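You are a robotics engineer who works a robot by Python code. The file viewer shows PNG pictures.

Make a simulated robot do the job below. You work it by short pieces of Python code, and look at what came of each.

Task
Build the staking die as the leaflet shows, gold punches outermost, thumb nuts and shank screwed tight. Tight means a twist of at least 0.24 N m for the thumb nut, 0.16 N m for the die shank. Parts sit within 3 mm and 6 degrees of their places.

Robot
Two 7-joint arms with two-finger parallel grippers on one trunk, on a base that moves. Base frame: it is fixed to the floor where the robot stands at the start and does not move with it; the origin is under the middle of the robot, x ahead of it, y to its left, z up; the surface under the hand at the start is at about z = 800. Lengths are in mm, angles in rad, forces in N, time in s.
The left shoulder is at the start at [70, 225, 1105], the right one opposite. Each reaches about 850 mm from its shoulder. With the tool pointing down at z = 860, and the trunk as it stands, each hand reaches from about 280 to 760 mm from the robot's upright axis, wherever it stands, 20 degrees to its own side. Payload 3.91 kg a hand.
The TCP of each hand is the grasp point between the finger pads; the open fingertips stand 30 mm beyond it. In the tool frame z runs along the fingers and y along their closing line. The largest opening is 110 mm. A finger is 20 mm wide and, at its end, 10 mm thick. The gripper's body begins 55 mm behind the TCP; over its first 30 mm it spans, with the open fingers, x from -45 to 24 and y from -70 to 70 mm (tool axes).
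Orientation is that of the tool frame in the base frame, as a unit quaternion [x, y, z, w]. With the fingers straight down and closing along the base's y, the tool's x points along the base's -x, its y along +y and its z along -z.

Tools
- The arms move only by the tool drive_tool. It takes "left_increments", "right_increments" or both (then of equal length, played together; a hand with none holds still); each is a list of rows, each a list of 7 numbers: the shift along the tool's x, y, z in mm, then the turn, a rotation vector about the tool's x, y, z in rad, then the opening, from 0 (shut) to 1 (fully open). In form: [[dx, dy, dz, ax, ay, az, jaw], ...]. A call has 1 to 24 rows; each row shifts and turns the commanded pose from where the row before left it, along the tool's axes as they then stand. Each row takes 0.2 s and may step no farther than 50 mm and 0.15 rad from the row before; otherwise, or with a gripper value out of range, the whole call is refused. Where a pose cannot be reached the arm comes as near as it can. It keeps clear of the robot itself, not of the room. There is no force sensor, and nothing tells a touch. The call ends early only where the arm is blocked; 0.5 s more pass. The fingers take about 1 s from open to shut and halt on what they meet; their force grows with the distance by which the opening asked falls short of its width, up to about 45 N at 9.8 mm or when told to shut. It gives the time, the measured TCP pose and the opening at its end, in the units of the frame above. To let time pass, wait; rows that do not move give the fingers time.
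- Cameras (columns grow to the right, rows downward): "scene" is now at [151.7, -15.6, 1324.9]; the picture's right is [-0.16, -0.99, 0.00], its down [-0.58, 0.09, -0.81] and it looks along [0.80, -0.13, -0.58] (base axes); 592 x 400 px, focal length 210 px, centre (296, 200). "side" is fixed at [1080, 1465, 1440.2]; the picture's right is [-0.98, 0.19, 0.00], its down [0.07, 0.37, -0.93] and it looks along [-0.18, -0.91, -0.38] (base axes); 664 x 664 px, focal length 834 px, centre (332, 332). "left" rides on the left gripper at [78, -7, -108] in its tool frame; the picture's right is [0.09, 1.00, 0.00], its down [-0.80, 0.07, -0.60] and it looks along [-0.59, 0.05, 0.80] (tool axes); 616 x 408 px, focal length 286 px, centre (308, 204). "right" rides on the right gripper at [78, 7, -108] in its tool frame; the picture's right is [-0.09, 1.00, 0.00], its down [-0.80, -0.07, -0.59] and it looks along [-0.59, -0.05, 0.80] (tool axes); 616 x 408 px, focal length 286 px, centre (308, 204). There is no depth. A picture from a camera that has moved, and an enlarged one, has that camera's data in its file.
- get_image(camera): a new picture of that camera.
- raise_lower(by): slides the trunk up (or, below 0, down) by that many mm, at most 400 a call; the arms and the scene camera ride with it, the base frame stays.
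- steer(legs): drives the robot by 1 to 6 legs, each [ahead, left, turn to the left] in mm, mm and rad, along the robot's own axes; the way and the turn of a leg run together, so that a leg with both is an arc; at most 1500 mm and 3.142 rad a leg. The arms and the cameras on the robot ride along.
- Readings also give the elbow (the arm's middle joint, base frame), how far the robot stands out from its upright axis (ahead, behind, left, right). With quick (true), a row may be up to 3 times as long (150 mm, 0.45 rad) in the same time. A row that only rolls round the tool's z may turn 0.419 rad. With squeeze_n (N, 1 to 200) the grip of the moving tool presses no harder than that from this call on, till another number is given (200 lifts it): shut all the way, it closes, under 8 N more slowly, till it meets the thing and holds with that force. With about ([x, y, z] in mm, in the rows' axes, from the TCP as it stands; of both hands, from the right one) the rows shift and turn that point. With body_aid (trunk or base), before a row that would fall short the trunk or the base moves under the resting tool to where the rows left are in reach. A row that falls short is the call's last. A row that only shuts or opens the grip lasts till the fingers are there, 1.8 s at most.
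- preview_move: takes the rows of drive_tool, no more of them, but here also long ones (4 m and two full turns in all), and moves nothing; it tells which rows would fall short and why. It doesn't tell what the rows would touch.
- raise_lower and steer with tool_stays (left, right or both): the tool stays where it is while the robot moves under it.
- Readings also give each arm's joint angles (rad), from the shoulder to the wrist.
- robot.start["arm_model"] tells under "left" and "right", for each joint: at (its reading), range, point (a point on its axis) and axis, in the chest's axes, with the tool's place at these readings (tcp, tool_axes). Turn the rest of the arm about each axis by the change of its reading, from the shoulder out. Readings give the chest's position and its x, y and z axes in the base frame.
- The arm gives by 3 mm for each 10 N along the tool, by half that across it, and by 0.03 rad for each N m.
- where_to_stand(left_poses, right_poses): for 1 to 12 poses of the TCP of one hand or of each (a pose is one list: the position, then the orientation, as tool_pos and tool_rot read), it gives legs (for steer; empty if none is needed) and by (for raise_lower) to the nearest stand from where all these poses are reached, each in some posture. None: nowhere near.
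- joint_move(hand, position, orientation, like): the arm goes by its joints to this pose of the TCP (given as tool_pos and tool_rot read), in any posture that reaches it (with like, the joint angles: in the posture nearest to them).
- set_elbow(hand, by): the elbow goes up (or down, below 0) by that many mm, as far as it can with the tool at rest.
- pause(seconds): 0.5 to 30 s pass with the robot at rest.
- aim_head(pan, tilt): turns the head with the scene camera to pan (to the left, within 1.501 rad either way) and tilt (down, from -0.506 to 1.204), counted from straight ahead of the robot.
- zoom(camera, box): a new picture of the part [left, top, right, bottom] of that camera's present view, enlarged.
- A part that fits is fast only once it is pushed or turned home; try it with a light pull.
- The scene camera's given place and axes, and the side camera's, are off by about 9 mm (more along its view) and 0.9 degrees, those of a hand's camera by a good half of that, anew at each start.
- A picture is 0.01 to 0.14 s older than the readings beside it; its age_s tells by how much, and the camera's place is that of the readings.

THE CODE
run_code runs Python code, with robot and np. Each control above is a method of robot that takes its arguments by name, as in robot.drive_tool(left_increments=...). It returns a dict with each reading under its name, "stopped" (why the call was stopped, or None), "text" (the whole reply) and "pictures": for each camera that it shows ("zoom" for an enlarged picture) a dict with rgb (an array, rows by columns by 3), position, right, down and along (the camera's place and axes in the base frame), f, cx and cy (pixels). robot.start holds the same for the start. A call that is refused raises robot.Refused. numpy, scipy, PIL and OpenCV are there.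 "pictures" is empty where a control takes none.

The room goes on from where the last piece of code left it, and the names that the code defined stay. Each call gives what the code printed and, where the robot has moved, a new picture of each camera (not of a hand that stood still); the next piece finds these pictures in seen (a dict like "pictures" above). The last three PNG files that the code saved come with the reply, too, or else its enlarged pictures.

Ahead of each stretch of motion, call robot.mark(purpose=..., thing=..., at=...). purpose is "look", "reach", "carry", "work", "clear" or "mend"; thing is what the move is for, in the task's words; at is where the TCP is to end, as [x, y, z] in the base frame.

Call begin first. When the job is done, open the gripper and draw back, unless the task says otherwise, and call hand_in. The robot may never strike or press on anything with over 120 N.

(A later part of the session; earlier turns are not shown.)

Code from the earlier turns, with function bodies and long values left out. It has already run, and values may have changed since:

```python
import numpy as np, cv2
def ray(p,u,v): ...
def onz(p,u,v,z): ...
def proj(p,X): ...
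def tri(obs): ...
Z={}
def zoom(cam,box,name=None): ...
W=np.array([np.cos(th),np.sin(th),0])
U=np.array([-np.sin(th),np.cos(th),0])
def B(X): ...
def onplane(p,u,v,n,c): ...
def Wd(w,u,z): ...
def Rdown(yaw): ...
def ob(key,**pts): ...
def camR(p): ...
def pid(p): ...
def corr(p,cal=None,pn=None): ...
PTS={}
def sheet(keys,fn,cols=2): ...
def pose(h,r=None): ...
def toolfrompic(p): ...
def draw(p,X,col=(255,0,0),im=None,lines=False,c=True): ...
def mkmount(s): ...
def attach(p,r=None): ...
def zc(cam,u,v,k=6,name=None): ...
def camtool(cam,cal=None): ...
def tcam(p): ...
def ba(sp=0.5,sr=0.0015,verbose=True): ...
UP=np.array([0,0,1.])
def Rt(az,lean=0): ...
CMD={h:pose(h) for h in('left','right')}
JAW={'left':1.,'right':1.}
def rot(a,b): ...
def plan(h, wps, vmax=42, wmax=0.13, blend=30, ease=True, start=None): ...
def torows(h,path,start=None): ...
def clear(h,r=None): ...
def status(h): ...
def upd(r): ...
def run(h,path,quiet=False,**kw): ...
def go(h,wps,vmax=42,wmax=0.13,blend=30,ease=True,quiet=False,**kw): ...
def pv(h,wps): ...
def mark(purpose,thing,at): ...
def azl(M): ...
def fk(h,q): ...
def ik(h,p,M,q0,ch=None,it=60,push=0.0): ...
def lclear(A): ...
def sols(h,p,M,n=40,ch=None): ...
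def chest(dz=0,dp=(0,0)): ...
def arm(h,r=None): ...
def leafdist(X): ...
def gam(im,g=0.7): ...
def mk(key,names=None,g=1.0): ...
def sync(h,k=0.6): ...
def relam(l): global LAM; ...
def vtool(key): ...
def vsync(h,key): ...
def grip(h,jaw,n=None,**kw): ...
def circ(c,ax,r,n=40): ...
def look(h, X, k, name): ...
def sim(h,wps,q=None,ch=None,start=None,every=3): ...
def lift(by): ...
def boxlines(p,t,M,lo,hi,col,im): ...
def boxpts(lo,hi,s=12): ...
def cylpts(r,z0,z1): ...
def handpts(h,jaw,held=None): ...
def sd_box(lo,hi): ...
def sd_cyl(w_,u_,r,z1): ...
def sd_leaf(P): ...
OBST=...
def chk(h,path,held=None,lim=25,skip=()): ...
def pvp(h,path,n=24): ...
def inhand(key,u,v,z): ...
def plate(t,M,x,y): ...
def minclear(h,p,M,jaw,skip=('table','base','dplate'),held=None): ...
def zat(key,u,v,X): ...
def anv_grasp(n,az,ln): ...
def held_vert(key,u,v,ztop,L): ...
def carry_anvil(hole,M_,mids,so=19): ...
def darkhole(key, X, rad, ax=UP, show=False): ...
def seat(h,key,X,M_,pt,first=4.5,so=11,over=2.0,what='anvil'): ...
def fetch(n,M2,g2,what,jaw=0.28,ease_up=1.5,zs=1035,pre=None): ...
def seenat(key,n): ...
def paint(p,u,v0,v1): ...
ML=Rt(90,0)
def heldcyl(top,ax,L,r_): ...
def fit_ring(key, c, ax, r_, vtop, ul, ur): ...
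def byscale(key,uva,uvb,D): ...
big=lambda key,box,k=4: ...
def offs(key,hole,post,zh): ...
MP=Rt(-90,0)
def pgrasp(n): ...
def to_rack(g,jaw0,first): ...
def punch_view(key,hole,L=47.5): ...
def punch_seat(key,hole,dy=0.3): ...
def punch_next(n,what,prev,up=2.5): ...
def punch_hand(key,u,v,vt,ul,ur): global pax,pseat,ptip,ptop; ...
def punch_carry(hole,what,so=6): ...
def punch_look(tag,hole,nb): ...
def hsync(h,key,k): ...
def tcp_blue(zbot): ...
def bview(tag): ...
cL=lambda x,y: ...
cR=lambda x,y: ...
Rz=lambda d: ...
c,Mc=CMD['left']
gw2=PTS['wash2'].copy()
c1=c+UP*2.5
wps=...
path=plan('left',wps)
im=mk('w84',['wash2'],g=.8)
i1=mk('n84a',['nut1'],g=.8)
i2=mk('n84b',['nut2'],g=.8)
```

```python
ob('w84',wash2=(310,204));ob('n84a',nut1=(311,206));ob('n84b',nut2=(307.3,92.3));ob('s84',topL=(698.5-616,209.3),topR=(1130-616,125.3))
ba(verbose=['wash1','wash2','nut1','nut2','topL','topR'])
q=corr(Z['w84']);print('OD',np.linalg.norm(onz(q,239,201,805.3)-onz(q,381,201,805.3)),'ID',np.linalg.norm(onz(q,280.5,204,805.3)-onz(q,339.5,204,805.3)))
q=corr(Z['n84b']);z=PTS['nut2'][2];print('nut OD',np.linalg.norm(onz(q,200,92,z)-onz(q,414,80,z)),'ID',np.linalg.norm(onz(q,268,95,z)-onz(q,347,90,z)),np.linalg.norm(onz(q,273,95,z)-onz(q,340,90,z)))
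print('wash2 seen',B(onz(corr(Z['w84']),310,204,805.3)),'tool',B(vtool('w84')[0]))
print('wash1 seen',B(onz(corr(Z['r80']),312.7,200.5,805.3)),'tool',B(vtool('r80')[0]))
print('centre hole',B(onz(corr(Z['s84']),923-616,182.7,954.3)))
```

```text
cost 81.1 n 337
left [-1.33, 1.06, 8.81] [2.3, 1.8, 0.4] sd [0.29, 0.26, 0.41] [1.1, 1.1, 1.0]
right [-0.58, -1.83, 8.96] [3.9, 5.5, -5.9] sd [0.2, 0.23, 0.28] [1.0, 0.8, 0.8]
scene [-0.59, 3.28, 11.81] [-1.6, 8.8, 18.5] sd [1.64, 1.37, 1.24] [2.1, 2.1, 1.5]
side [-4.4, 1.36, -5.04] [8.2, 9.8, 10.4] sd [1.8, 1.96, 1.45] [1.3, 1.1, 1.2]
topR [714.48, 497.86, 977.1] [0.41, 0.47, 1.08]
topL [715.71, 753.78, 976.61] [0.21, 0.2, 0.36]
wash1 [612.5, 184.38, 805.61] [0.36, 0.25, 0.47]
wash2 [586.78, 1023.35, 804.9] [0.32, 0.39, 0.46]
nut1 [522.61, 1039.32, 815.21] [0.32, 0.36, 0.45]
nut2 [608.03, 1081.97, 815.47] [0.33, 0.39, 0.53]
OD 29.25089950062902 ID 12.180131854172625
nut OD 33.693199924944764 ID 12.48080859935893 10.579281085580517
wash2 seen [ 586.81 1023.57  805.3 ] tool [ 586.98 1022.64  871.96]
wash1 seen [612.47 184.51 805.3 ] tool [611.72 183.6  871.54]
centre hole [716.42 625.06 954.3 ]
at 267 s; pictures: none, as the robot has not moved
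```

```python
hsync('left','w84',0.5)
gw2=Wd(586.8,1023.5,831.4)
mark('reach','washer',gw2)
p1=plan('left',[(gw2+UP*12,ML,0.42)],vmax=15,ease=False);p2=plan('left',[(gw2,ML,0.38)],vmax=6,start=p1[-1][:2])
p2=[(a,b,0.4) for a,b,_ in p2]
run('left',p1+p2)
look('left',PTS['wash2'],4,'w85');im=mk('w85',['wash2'],g=.8)
zc('side',160,460,6,'d85');sheet([im,Z['d85']['rgb']],'t1.png')
```

```text
dev [ 0.26 -0.58  0.76] [-0.83 -3.57 -3.76]
left t 267.8 pos [586.9, 1023.5, 830.9] azl [90.38, 0.1, -0.05] err [0.1, 0.0, -0.5] [-1.8, 0.8, 6.7] w 43.8 q [1.194, 1.105, -2.145, 1.662, -0.663, -0.239, 0.515] elb [452.0, 1155.0, 1318.0] leaf [350, 106, 88, 88, 99] stop None
w85 {'wash2': [310.4, 203.3]}
at 268 s; pictures: scene, left, side, t1.png
```

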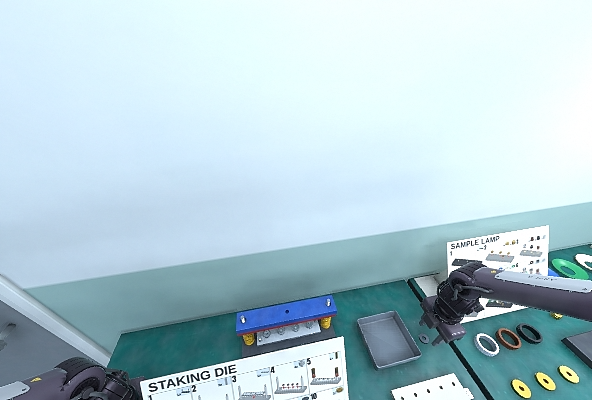

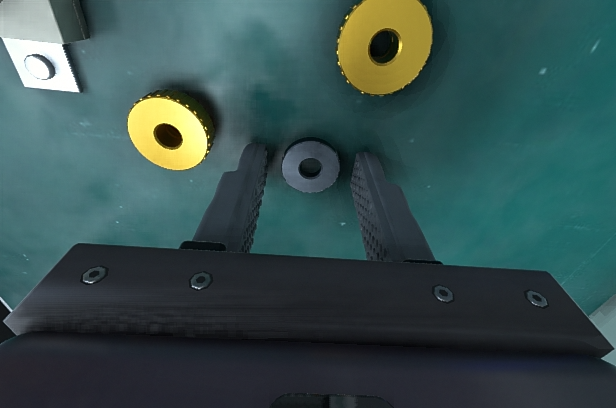

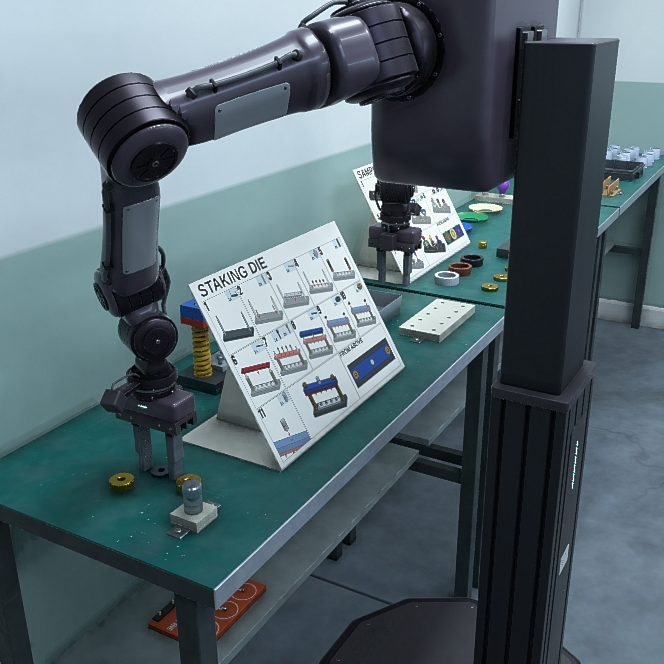

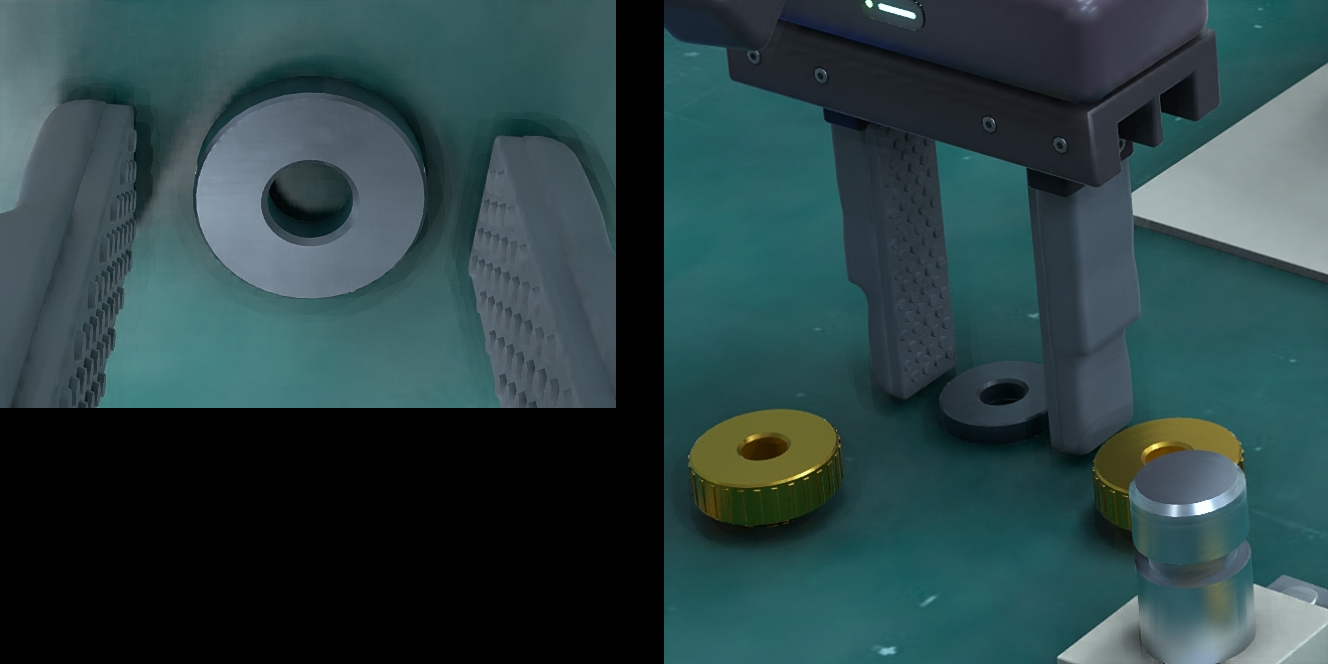

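```python
print(inhand('w85',310.5,202.8,805.3))
grip('left',0.0,25)
look('left',PTS['wash2'],4,'w86');im=mk('w86',['wash2'],g=.8)
zc('side',160,460,6,'d86');sheet([im,Z['d86']['rgb']],'t1.png')
```

```text
[ 0.08  0.2  26.1 ]
left t 269.2 pos [587.6, 1023.4, 830.7] azl [90.33, -0.1, -0.21] err [0.8, -0.1, -0.7] [1.7, 3.6, 5.8] w 29.1 q [1.192, 1.098, -2.143, 1.656, -0.67, -0.236, 0.517] elb [454.0, 1155.0, 1318.0] leaf [348, 105, 88, 88, 99] stop None
w86 {'wash2': [308.3, 209.2]}
at 269 s; pictures: scene, left, side, t1.png
```

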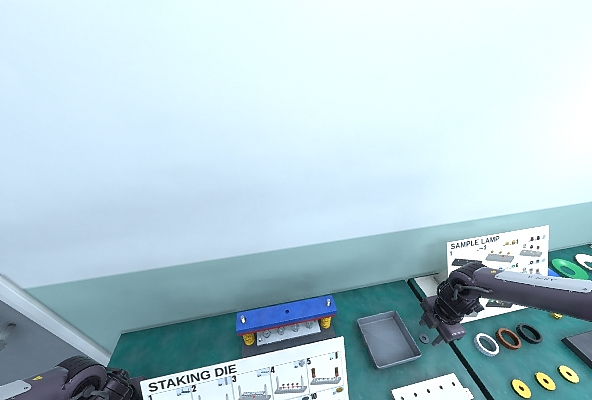

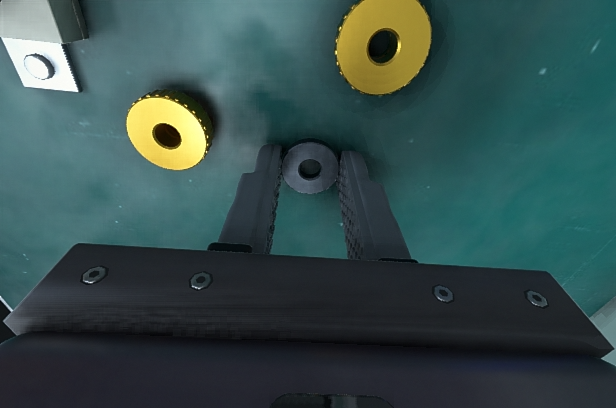

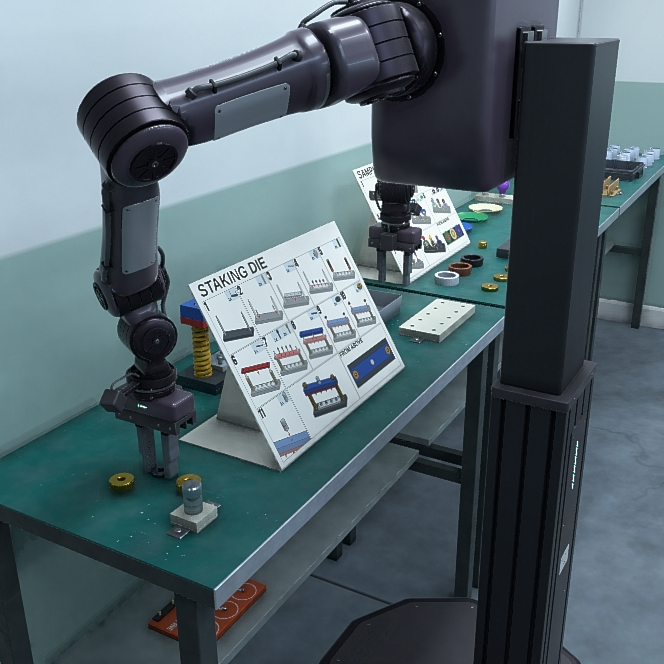

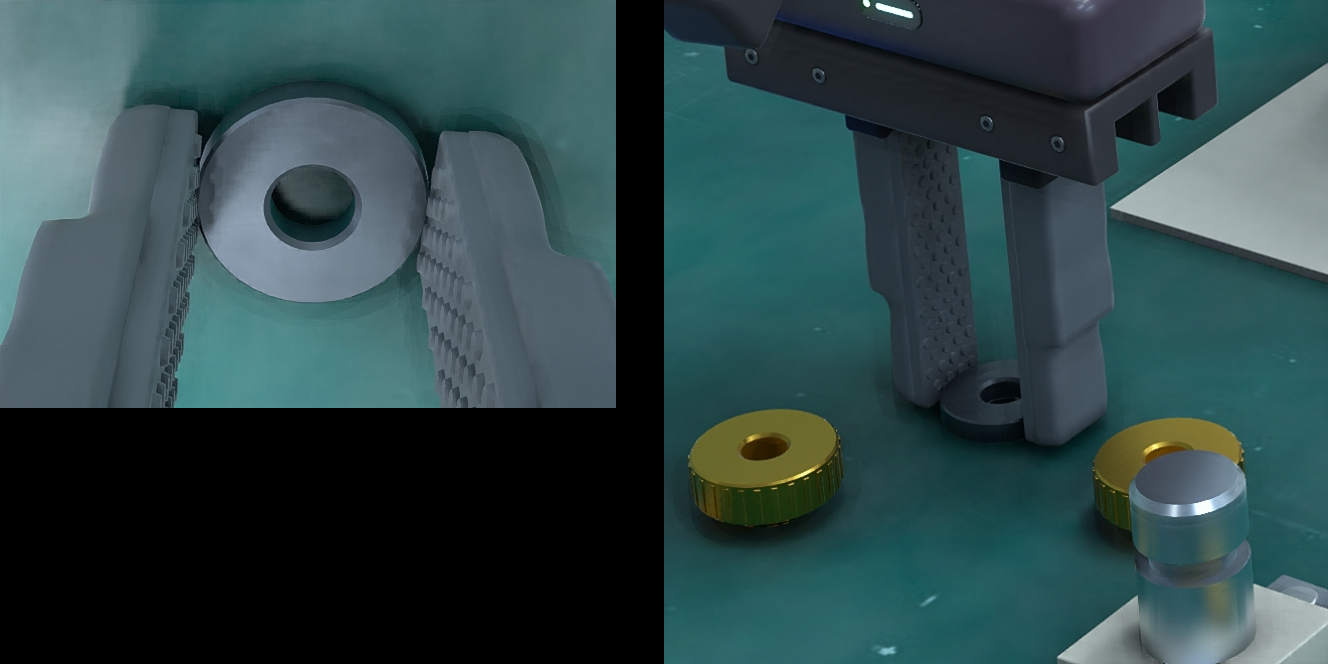

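```python
wc=inhand('w86',313.3,207.3,805.3);print(wc)
t0,M0=CMD['left']
wb=wc+np.array([0,0,5.0])
tgw=PTS['topL']-ML@wb
p1=plan('left',[(t0+UP*14,M0)],vmax=14,ease=False)
p2=plan('left',[(t0+UP*90+W*15,ML),(Wd(700,985,1000),ML),(Wd(715,830,1042),ML),(tgw+UP*26+U*8,ML),(tgw+UP*12,ML),(tgw+UP*3.5,ML)],blend=22,start=p1[-1][:2])
path=p1+p2;b=chk('left',path,heldcyl(wc,np.array([0,0,1.]),5,15),lim=22)
mark('carry','washer',tgw-UP*22);run('left',path)
def postview(h,tag,post,c_tool,k=5,rr=6.1,dz=5):
    key='w'+tag;t,M=pose(h);look(h,t+M@(c_tool+np.array([0,0,8])),k,key);p=Z[key];q=corr(p)
    im=gam(p['rgb'],.7).copy();raw=im.copy();X=PTS[post]
    im=draw(q,circ(X,UP,4),(0,255,0),im=im,lines=True,c=False);Xb=X.copy();Xb[2]=954.3
    im=draw(q,circ(Xb,UP,8.3),(0,255,0),im=im,lines=True,c=False)
    im=draw(tcam(p),circ(c_tool,np.array([0,0,1.]),rr),(255,0,0),im=im,lines=True,c=False)
    t,M=vtool(key);print('tool',B(t),azl(M),'part bottom - post top',B(t+M@(c_tool+np.array([0,0,dz]))-X),'post px',proj(q,X))
    look('scene',X,6,'s'+tag);c=proj(corr(Z['s'+tag]),X);x0,y0=int(c[0])-77,int(c[1])-51
    sc_=cv2.resize(gam(Z['s'+tag]['rgb'],.7)[y0:y0+102,x0:x0+154],None,fx=4,fy=4,interpolation=cv2.INTER_CUBIC);print('scene crop',x0,y0,'x4')
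    sheet([raw,im,sc_],'t1.png')
postview('left','87','topL',wc)
```

```text
[-0.32  0.09 25.62]
near: {'fing-table': (14.4, 0), 'held-table': (13.8, 0), 'fing-postL': (4.7, 13), 'held-postL': (7.8, 13)} rows 14
left t 272.5 pos [717.0, 754.6, 1011.4] azl [90.33, -0.1, -0.21] err [1.4, 0.5, 0.7] [1.7, 3.6, 5.8] w 29.1 q [1.607, 0.415, -1.963, 1.614, -1.19, 0.017, 1.218] elb [596.0, 997.0, 1384.0] leaf [322, 250, 191, 156, 133] stop None
tool [ 717.34  755.14 1010.92] [90.26, -0.06, -0.21] part bottom - post top [1.61 1.07 3.68] post px [290.54 207.66]
Traceback (most recent call last):
  File "code153", line 19, in <module>
    postview('left','87','topL',wc)
    ~~~~~~~~^^^^^^^^^^^^^^^^^^^^^^^
  File "code153", line 16, in postview
    look('scene',X,6,'s'+tag);c=proj(corr(Z['s'+tag]),X);x0,y0=int(c[0])-77,int(c[1])-51
    ~~~~^^^^^^^^^^^^^^^^^^^^^
  File "code35", line 8, in look
    t,M=pose(h);ps,Mc=camtool(h);d=Mc.T@(M.T@(X-t)-ps)
        ~~~~^^^
  File "code17", line 6, in pose
    return np.array(r[h+'_tool_pos'],float),R.from_quat(r[h+'_tool_rot']).as_matrix()
                    ~^^^^^^^^^^^^^^^
KeyError: 'scene_tool_pos'
at 272 s; pictures: scene, left, side, 509_zoom.png
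```

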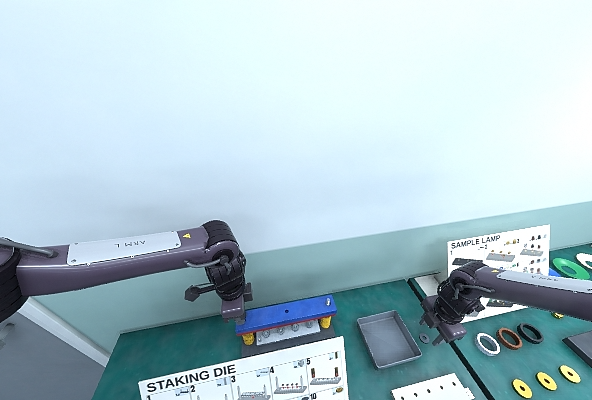

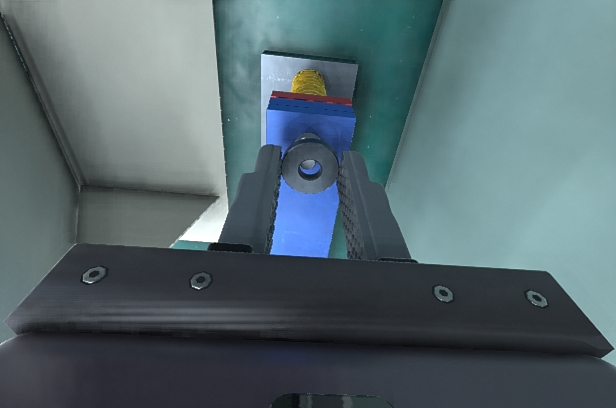

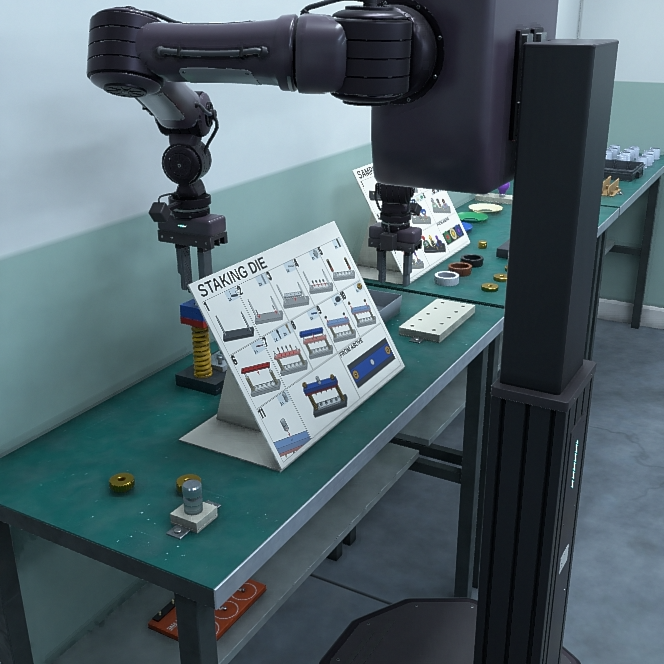

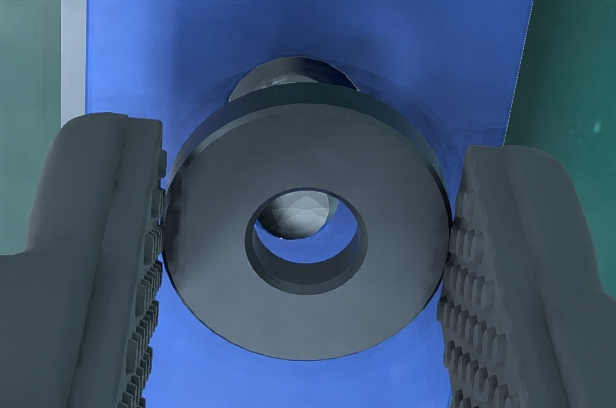

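```python
def postview(h,tag,post,c_tool,k=5,rr=6.1,dz=5):
    key='w'+tag;t,M=pose(h);look(h,t+M@(c_tool+np.array([0,0,8])),k,key);p=Z[key];q=corr(p)
    im=gam(p['rgb'],.7).copy();raw=im.copy();X=PTS[post]
    im=draw(q,circ(X,UP,4),(0,255,0),im=im,lines=True,c=False);Xb=X.copy();Xb[2]=954.3
    im=draw(q,circ(Xb,UP,8.3),(0,255,0),im=im,lines=True,c=False)
    im=draw(tcam(p),circ(c_tool,np.array([0,0,1.]),rr),(255,0,0),im=im,lines=True,c=False)
    t,M=vtool(key);print('tool',B(t),azl(M),'part bottom - post top',B(t+M@(c_tool+np.array([0,0,dz]))-X),'post px',proj(q,X))
    sheet([raw,im],'t1.png')
hsync('left','w87',0.7)
go('left',[(tgw+UP*2,ML),(tgw-UP*3.5,ML)],vmax=2.5,blend=0.5)
postview('left','88','topL',wc)
```

```text
dev [1.72 1.04 0.19] [1.01 3.71 4.61]
left t 274.4 pos [713.7, 753.8, 1004.4] azl [89.87, 0.05, 0.1] err [-2.0, -0.3, 0.7] [-0.8, -1.8, -2.3] w 29.1 q [1.593, 0.414, -1.97, 1.618, -1.176, -0.003, 1.211] elb [596.0, 997.0, 1379.0] leaf [318, 242, 183, 149, 129] stop None
tool [ 714.42  753.97 1003.74] [89.79, 0.01, 0.14] part bottom - post top [-1.13 -0.14 -3.5 ] post px [318.24 232.99]
at 274 s; pictures: scene, left, side, t1.png
```

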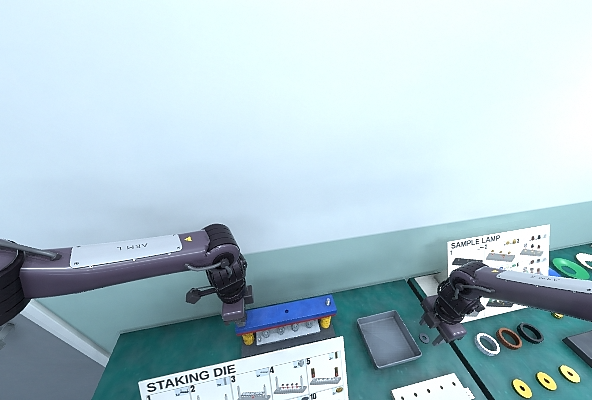

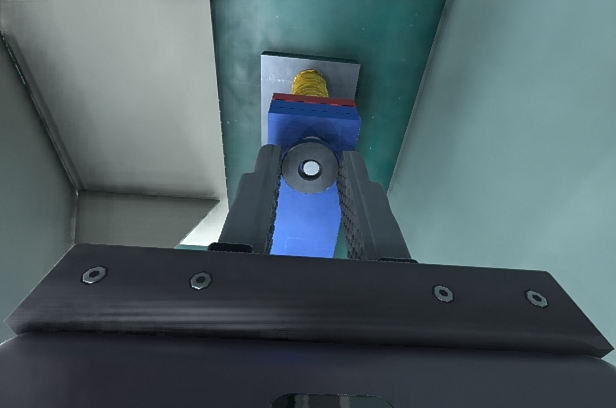

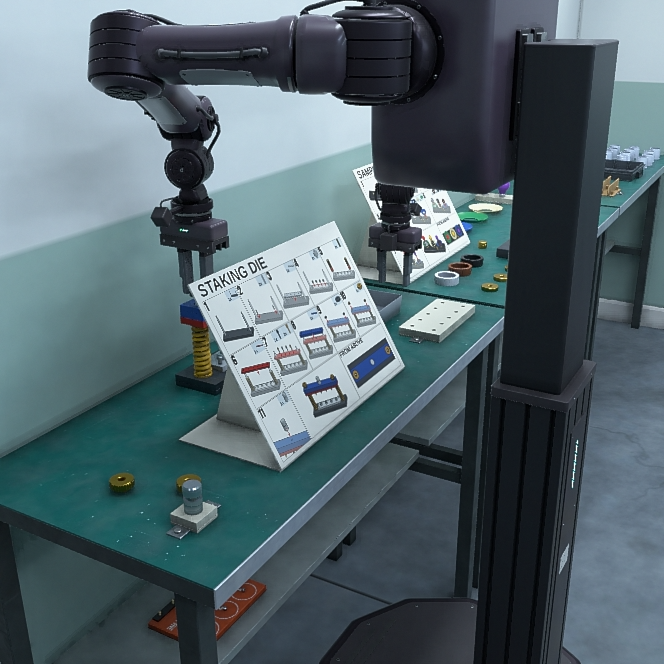

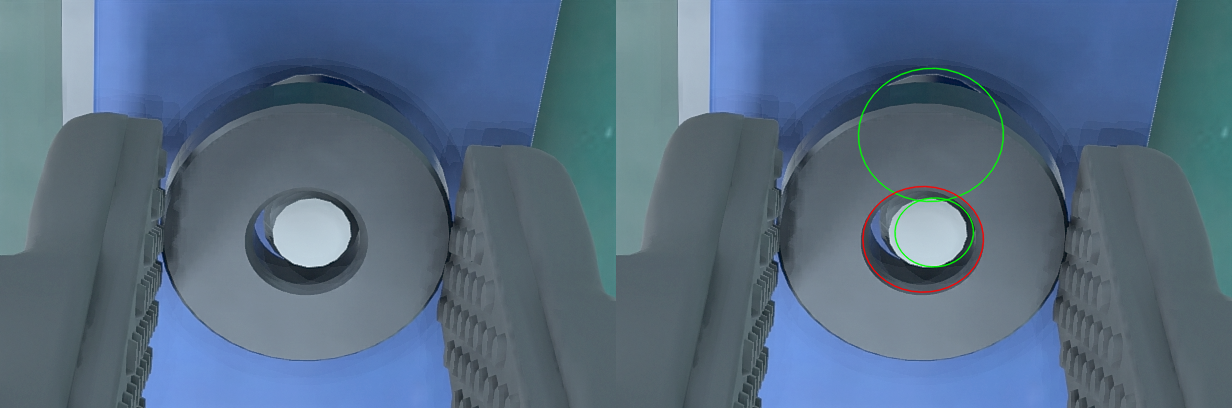

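```python
c,Mc=CMD['left'];t=c+W*0.9;t[2]=954.3+wb[2]-0.3
go('left',[(c+W*0.9-UP*3,Mc),(t,Mc)],vmax=5,blend=1)
postview('left','89','topL',wc)
```

```text
left t 275.7 pos [715.6, 754.3, 986.9] azl [89.72, 0.05, 0.1] err [-0.9, 0.2, 2.3] [-0.8, -1.8, -4.9] w 29.1 q [1.56, 0.398, -1.983, 1.578, -1.15, -0.017, 1.189] elb [599.0, 991.0, 1370.0] leaf [308, 228, 172, 142, 131] stop None
tool [715.67 754.81 986.87] [89.7, -0.01, 0.18] part bottom - post top [  0.14   0.72 -20.37] post px [306.94 329.57]
at 276 s; pictures: scene, left, side, t1.png
```

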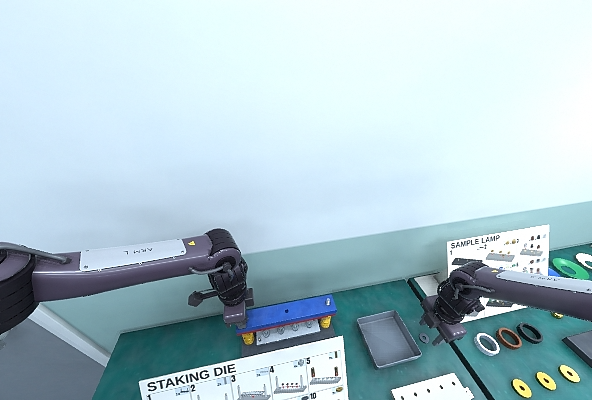

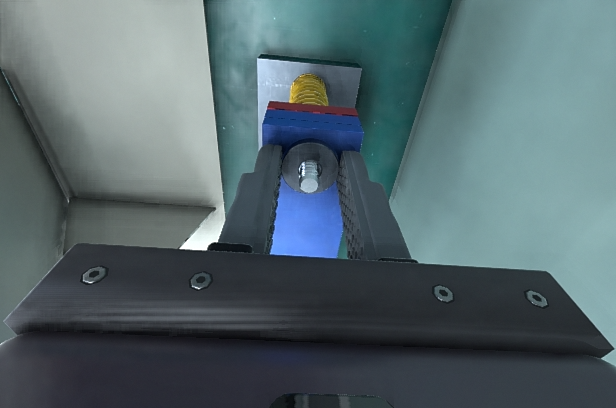

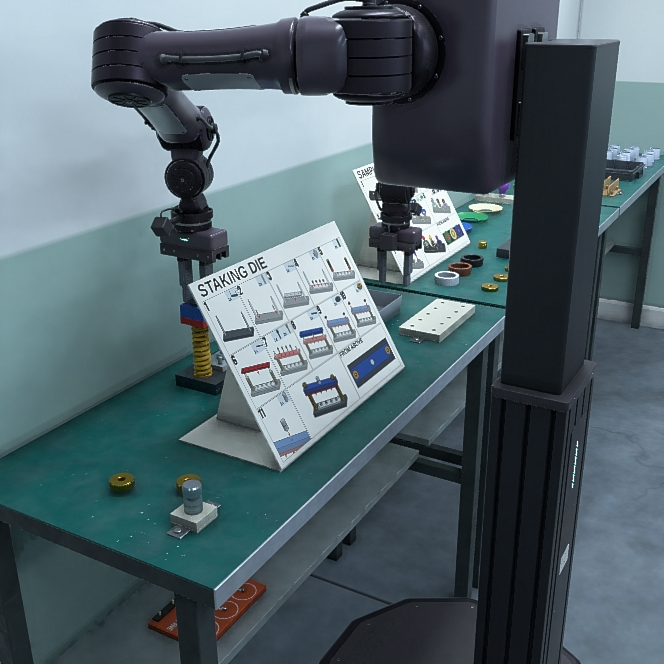

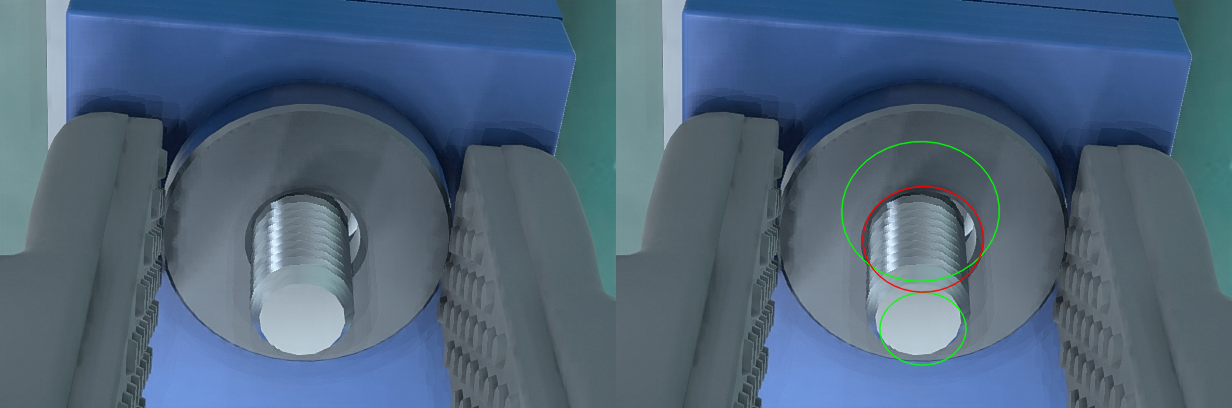

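```python
c,Mc=CMD['left'];c1=c+UP*1.5
gn2=PTS['nut2'].copy();gn2[2]=800.3+2.5+29.7
mark('clear','washer',c1+UP*40);run('left',[(c1,Mc,0.42)],quiet=True);sync('left',0.4)
wps=[(c1+UP*28,ML,0.45),(Wd(713,820,1030),ML,0.5),(Wd(700,985,990),ML,0.5),(gn2+UP*90-U*8+W*10,ML,0.5),(gn2+UP*30,ML,0.5)]
path=plan('left',wps);b=chk('left',path,lim=25)
if pvp('left',path):
    mark('reach','thumb nut',gn2);run('left',path)
look('left',PTS['nut2'],3,'n90');i2=mk('n90',['nut2'],g=.8)
zc('scene',245,318,6,'s90');zc('side',205,320,6,'d90')
sheet([i2,Z['s90']['rgb'],Z['d90']['rgb']],'t1.png')
```

```text
near: {'fing-postL': (15.9, 0), 'fing-blue': (19.3, 0)} rows 13
every row is in reach
left t 280.1 pos [606.9, 1081.2, 861.6] azl [90.23, -0.1, 0.05] err [-1.1, -0.8, -0.9] [1.8, -0.8, 4.0] w 55.0 q [1.278, 1.227, -2.11, 1.623, -0.754, -0.138, 0.386] elb [426.0, 1173.0, 1334.0] leaf [371, 166, 145, 145, 152] stop None
n90 {'nut2': [306.3, 203.4]}
at 280 s; pictures: scene, left, side, t1.png
```

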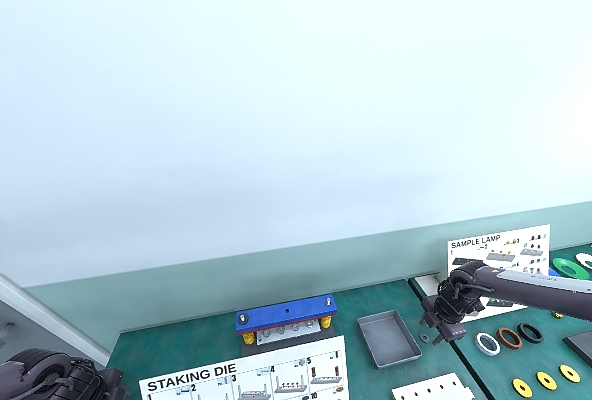

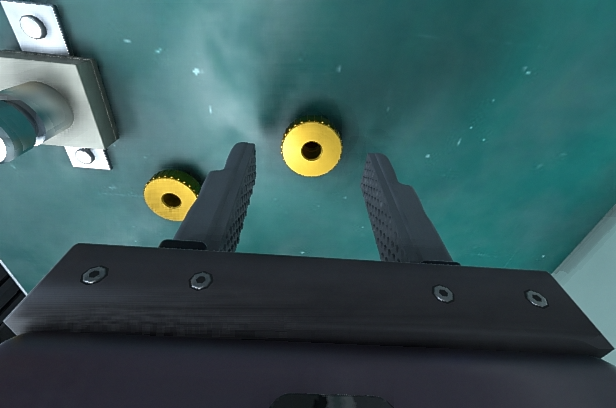

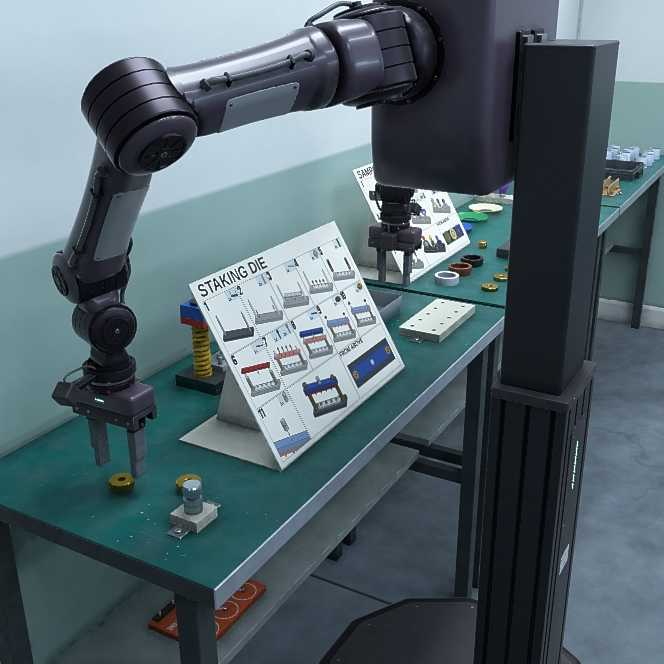

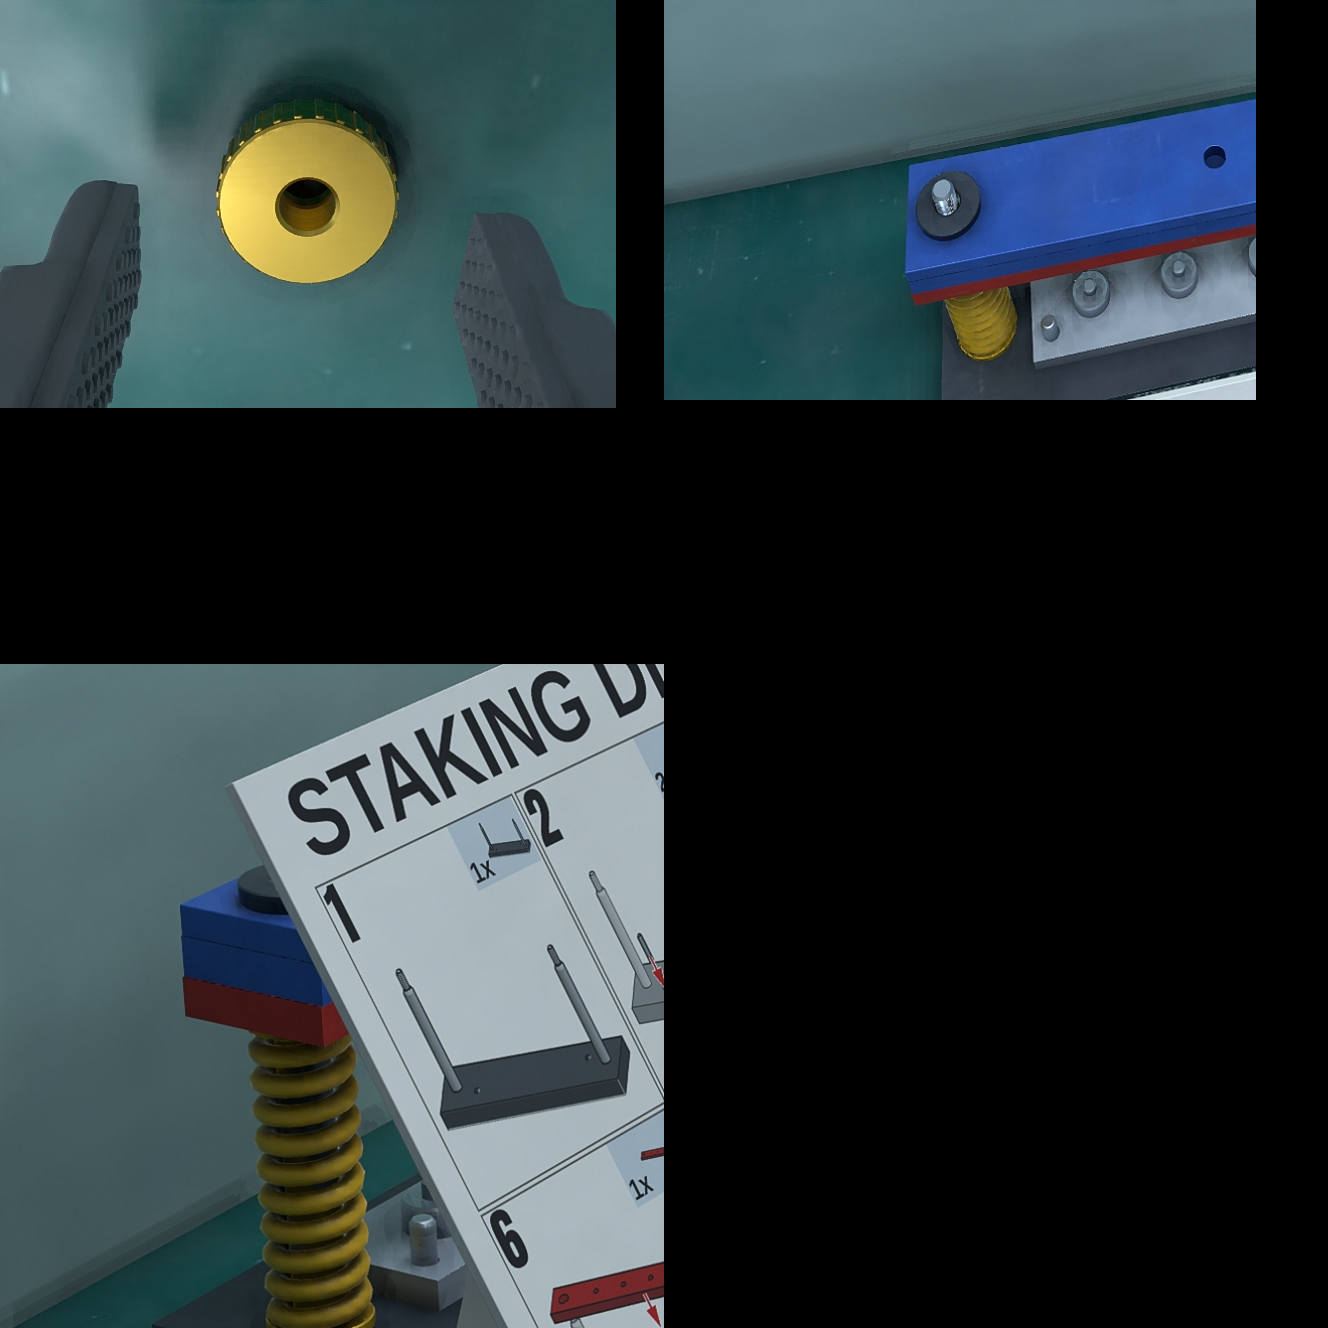

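```python
ob('n90',nut2=(307.5,206.5))
look('right',PTS['wash1'],3,'w91');mk('w91',['wash1'])
hsync('right','w91',0.5)
gw1=Wd(612.5,184.5,831.4)
mark('reach','washer',gw1)
p1=plan('right',[(gw1+UP*12,MP,0.42)],vmax=15,ease=False);p2=plan('right',[(gw1,MP,0.38)],vmax=6,start=p1[-1][:2])
p2=[(a,b,0.4) for a,b,_ in p2]
run('right',p1+p2)
look('right',PTS['wash1'],4,'w92');im=mk('w92',['wash1'],g=.8)
sheet([im],'t1.png',1)
```

```text
w91 {'wash1': [309.9, 202.2]}
dev [-1.1  -0.12  0.67] [-2.98 -0.81  0.94]
right t 282.0 pos [611.0, 185.1, 832.0] azl [-89.87, -0.1, 0.05] err [-1.5, 0.6, 0.6] [-1.8, 0.8, 2.2] w 44.7 q [1.178, 1.157, -2.082, 1.326, -0.686, 0.031, 0.213] elb [427.0, 179.0, 1317.0] leaf [407, 329, 329, 332, 337] stop None
w92 {'wash1': [316.3, 195.3]}
at 282 s; pictures: scene, right, side, t1.png
```

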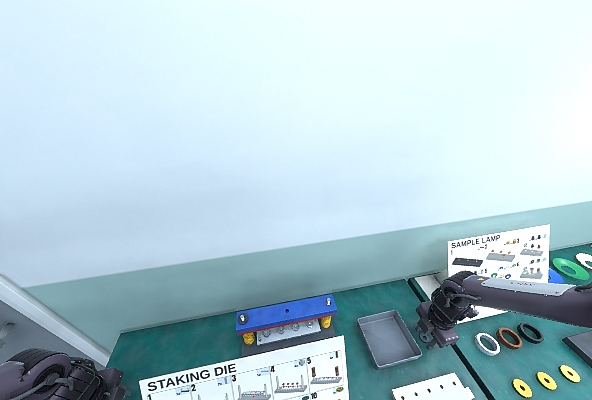

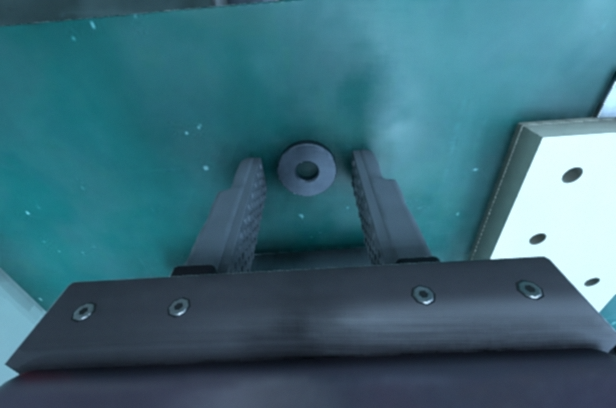

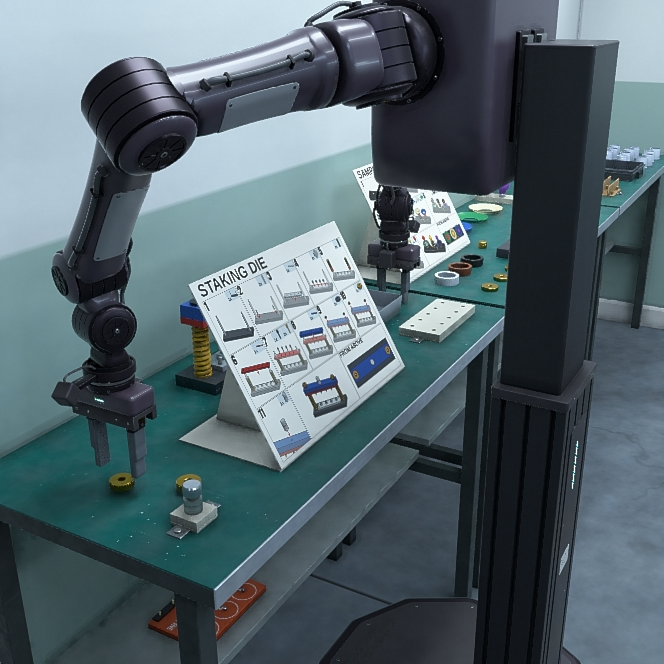

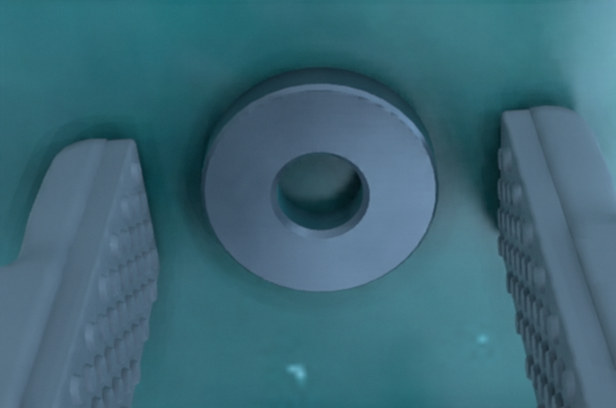

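```python
print(inhand('w92',320.5,195.3,805.3),B(vtool('w92')[0]))
c,Mc=CMD['right'];t=c+W*0.5-U*0.5-UP*0.8
run('right',[(t,Mc,0.36),(t,Mc,0.0)],quiet=True,squeeze_n=25);grip('right',0.0)
look('right',PTS['wash1'],4,'w93');im=mk('w93',['wash1'],g=.8)
sheet([im],'t1.png',1)
```

```text
[ 1.21 -0.16 27.14] [611.85 185.86 832.44]
right t 283.5 pos [613.4, 184.8, 831.3] azl [-89.87, -0.15, -0.06] err [0.4, 0.8, 0.7] [-2.6, -1.0, 2.2] w 29.0 q [1.175, 1.152, -2.08, 1.319, -0.684, 0.035, 0.211] elb [427.0, 178.0, 1317.0] leaf [407, 329, 329, 333, 338] stop None
w93 {'wash1': [312.3, 205.0]}
at 284 s; pictures: scene, right, side, t1.png
```

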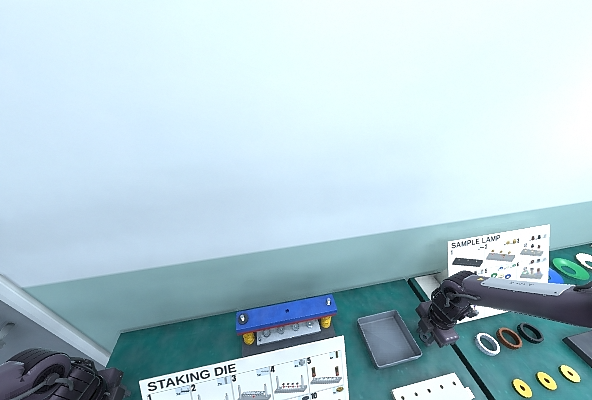

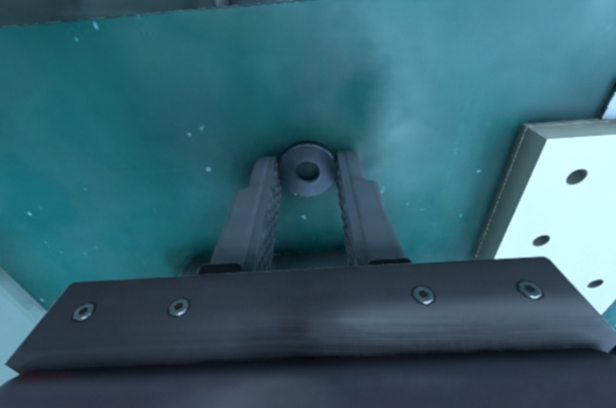

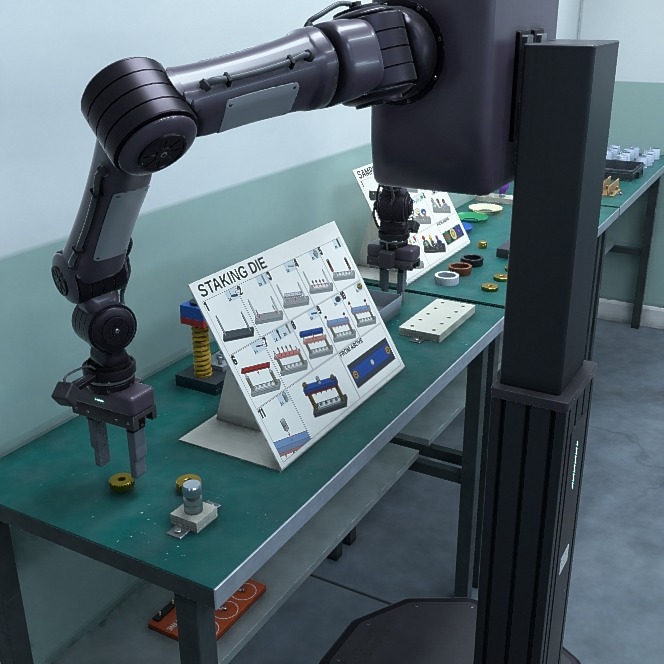

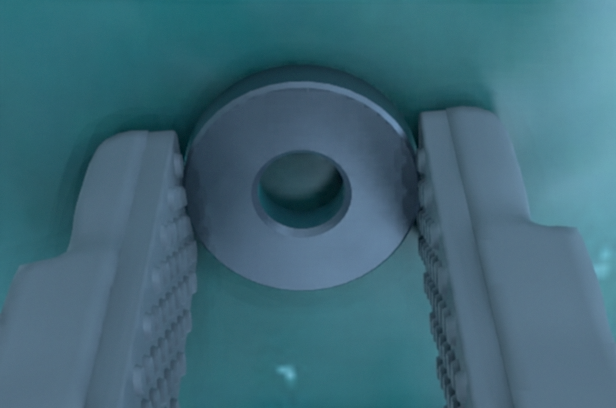

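```python
wc=inhand('w93',301.5,193.3,805.3);print(wc)
t0,M0=CMD['right']
wb=wc+np.array([0,0,5.0])
tgw=PTS['topR']-MP@wb
p1=plan('right',[(t0+UP*14,M0)],vmax=14,ease=False)
p2=plan('right',[(t0+UP*75+U*3,MP),(Wd(690,400,1025),MP),(tgw+UP*28-U*20,MP),(tgw+UP*12,MP),(tgw+UP*3.5,MP)],blend=22,start=p1[-1][:2])
path=p1+p2;b=chk('right',path,heldcyl(wc,np.array([0,0,1.]),5,15),lim=22)
if pvp('right',path):
    mark('carry','washer',tgw-UP*22);run('right',path)
    postview('right','94','topR',wc)
```

```text
[ 1.88  0.03 25.46]
near: {'fing-table': (13.6, 0), 'held-table': (13.1, 0), 'fing-postR': (5.1, 12), 'held-postR': (8.1, 12)} rows 13
every row is in reach
right t 286.7 pos [715.8, 502.1, 1012.2] azl [-89.87, -0.15, -0.06] err [1.3, 2.4, 1.1] [-2.6, -1.0, 2.2] w 29.0 q [1.532, 0.649, -1.84, 1.672, -1.283, -0.063, 1.002] elb [557.0, 279.0, 1360.0] leaf [367, 250, 188, 153, 132] stop None
tool [ 716.66  502.25 1011.96] [-89.83, -0.18, -0.02] part bottom - post top [2.17 2.42 4.41] post px [326.41 176.35]
at 287 s; pictures: scene, right, side, t1.png
```

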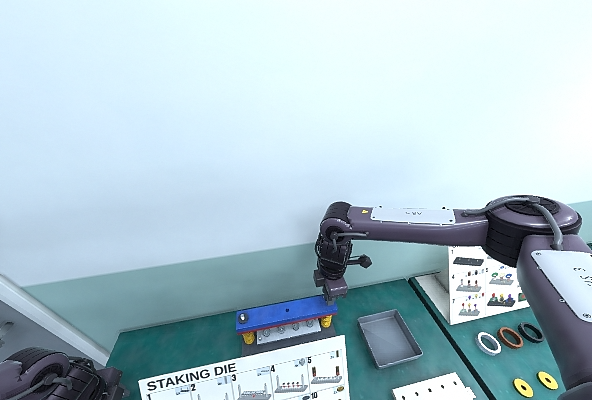

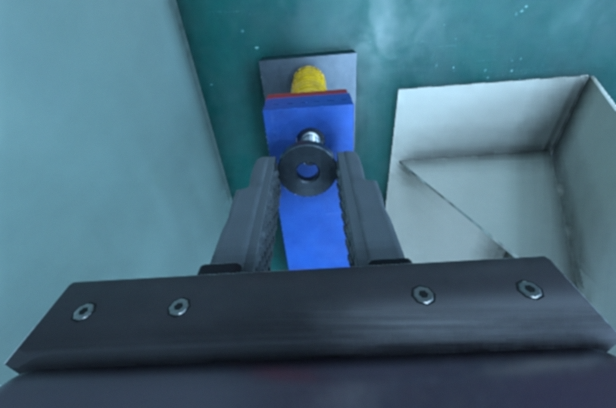

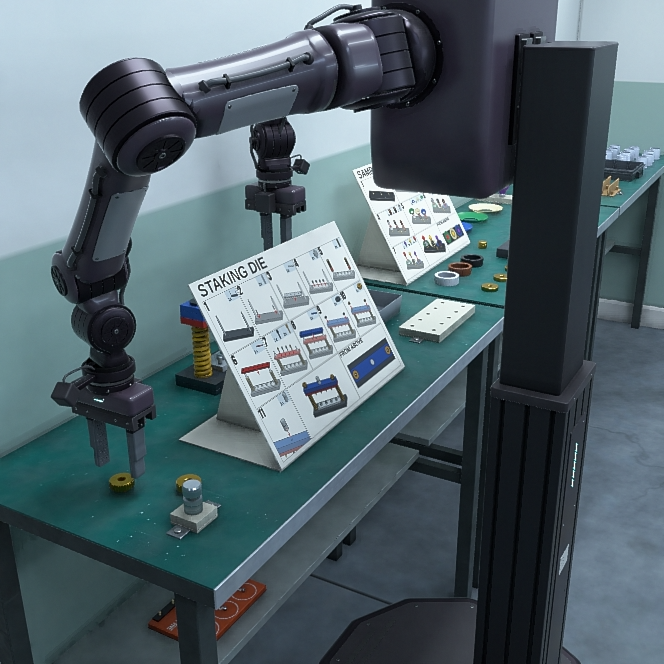

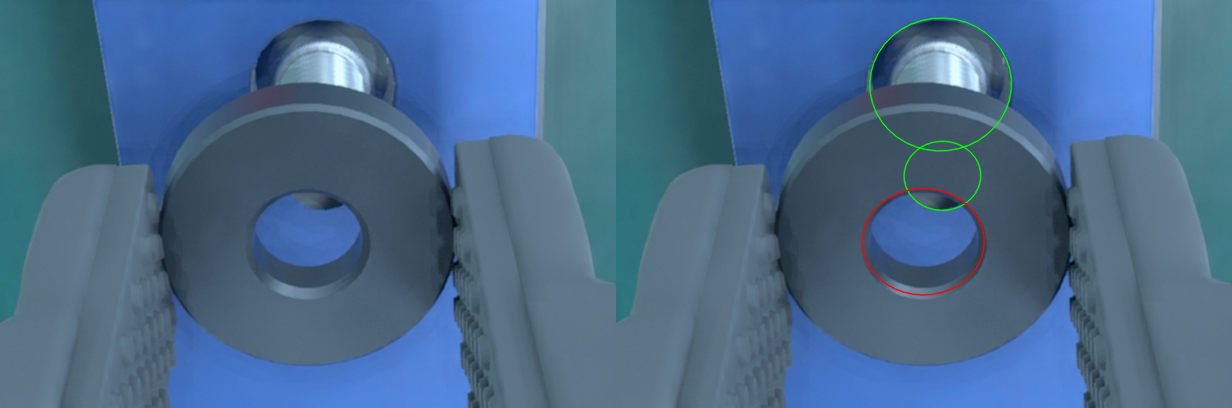

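```python
hsync('right','w94',0.5)
go('right',[(tgw+UP*1.6,MP)],vmax=2,blend=0.5)
postview('right','95','topR',wc)
```

```text
dev [2.16 2.52 0.9 ] [-3.17 -0.43  2.94]
right t 288.3 pos [714.9, 499.7, 1009.4] azl [-89.87, -0.15, -0.06] err [0.3, -0.1, 0.2] [-2.6, -1.0, 2.2] w 29.0 q [1.529, 0.66, -1.841, 1.679, -1.279, -0.068, 0.997] elb [553.0, 273.0, 1358.0] leaf [367, 249, 187, 152, 131] stop None
tool [ 715.33  499.69 1009.71] [-89.84, -0.14, 0.01] part bottom - post top [ 0.83 -0.12  2.16] post px [315.44 209.16]
at 288 s; pictures: scene, right, side, t1.png
```

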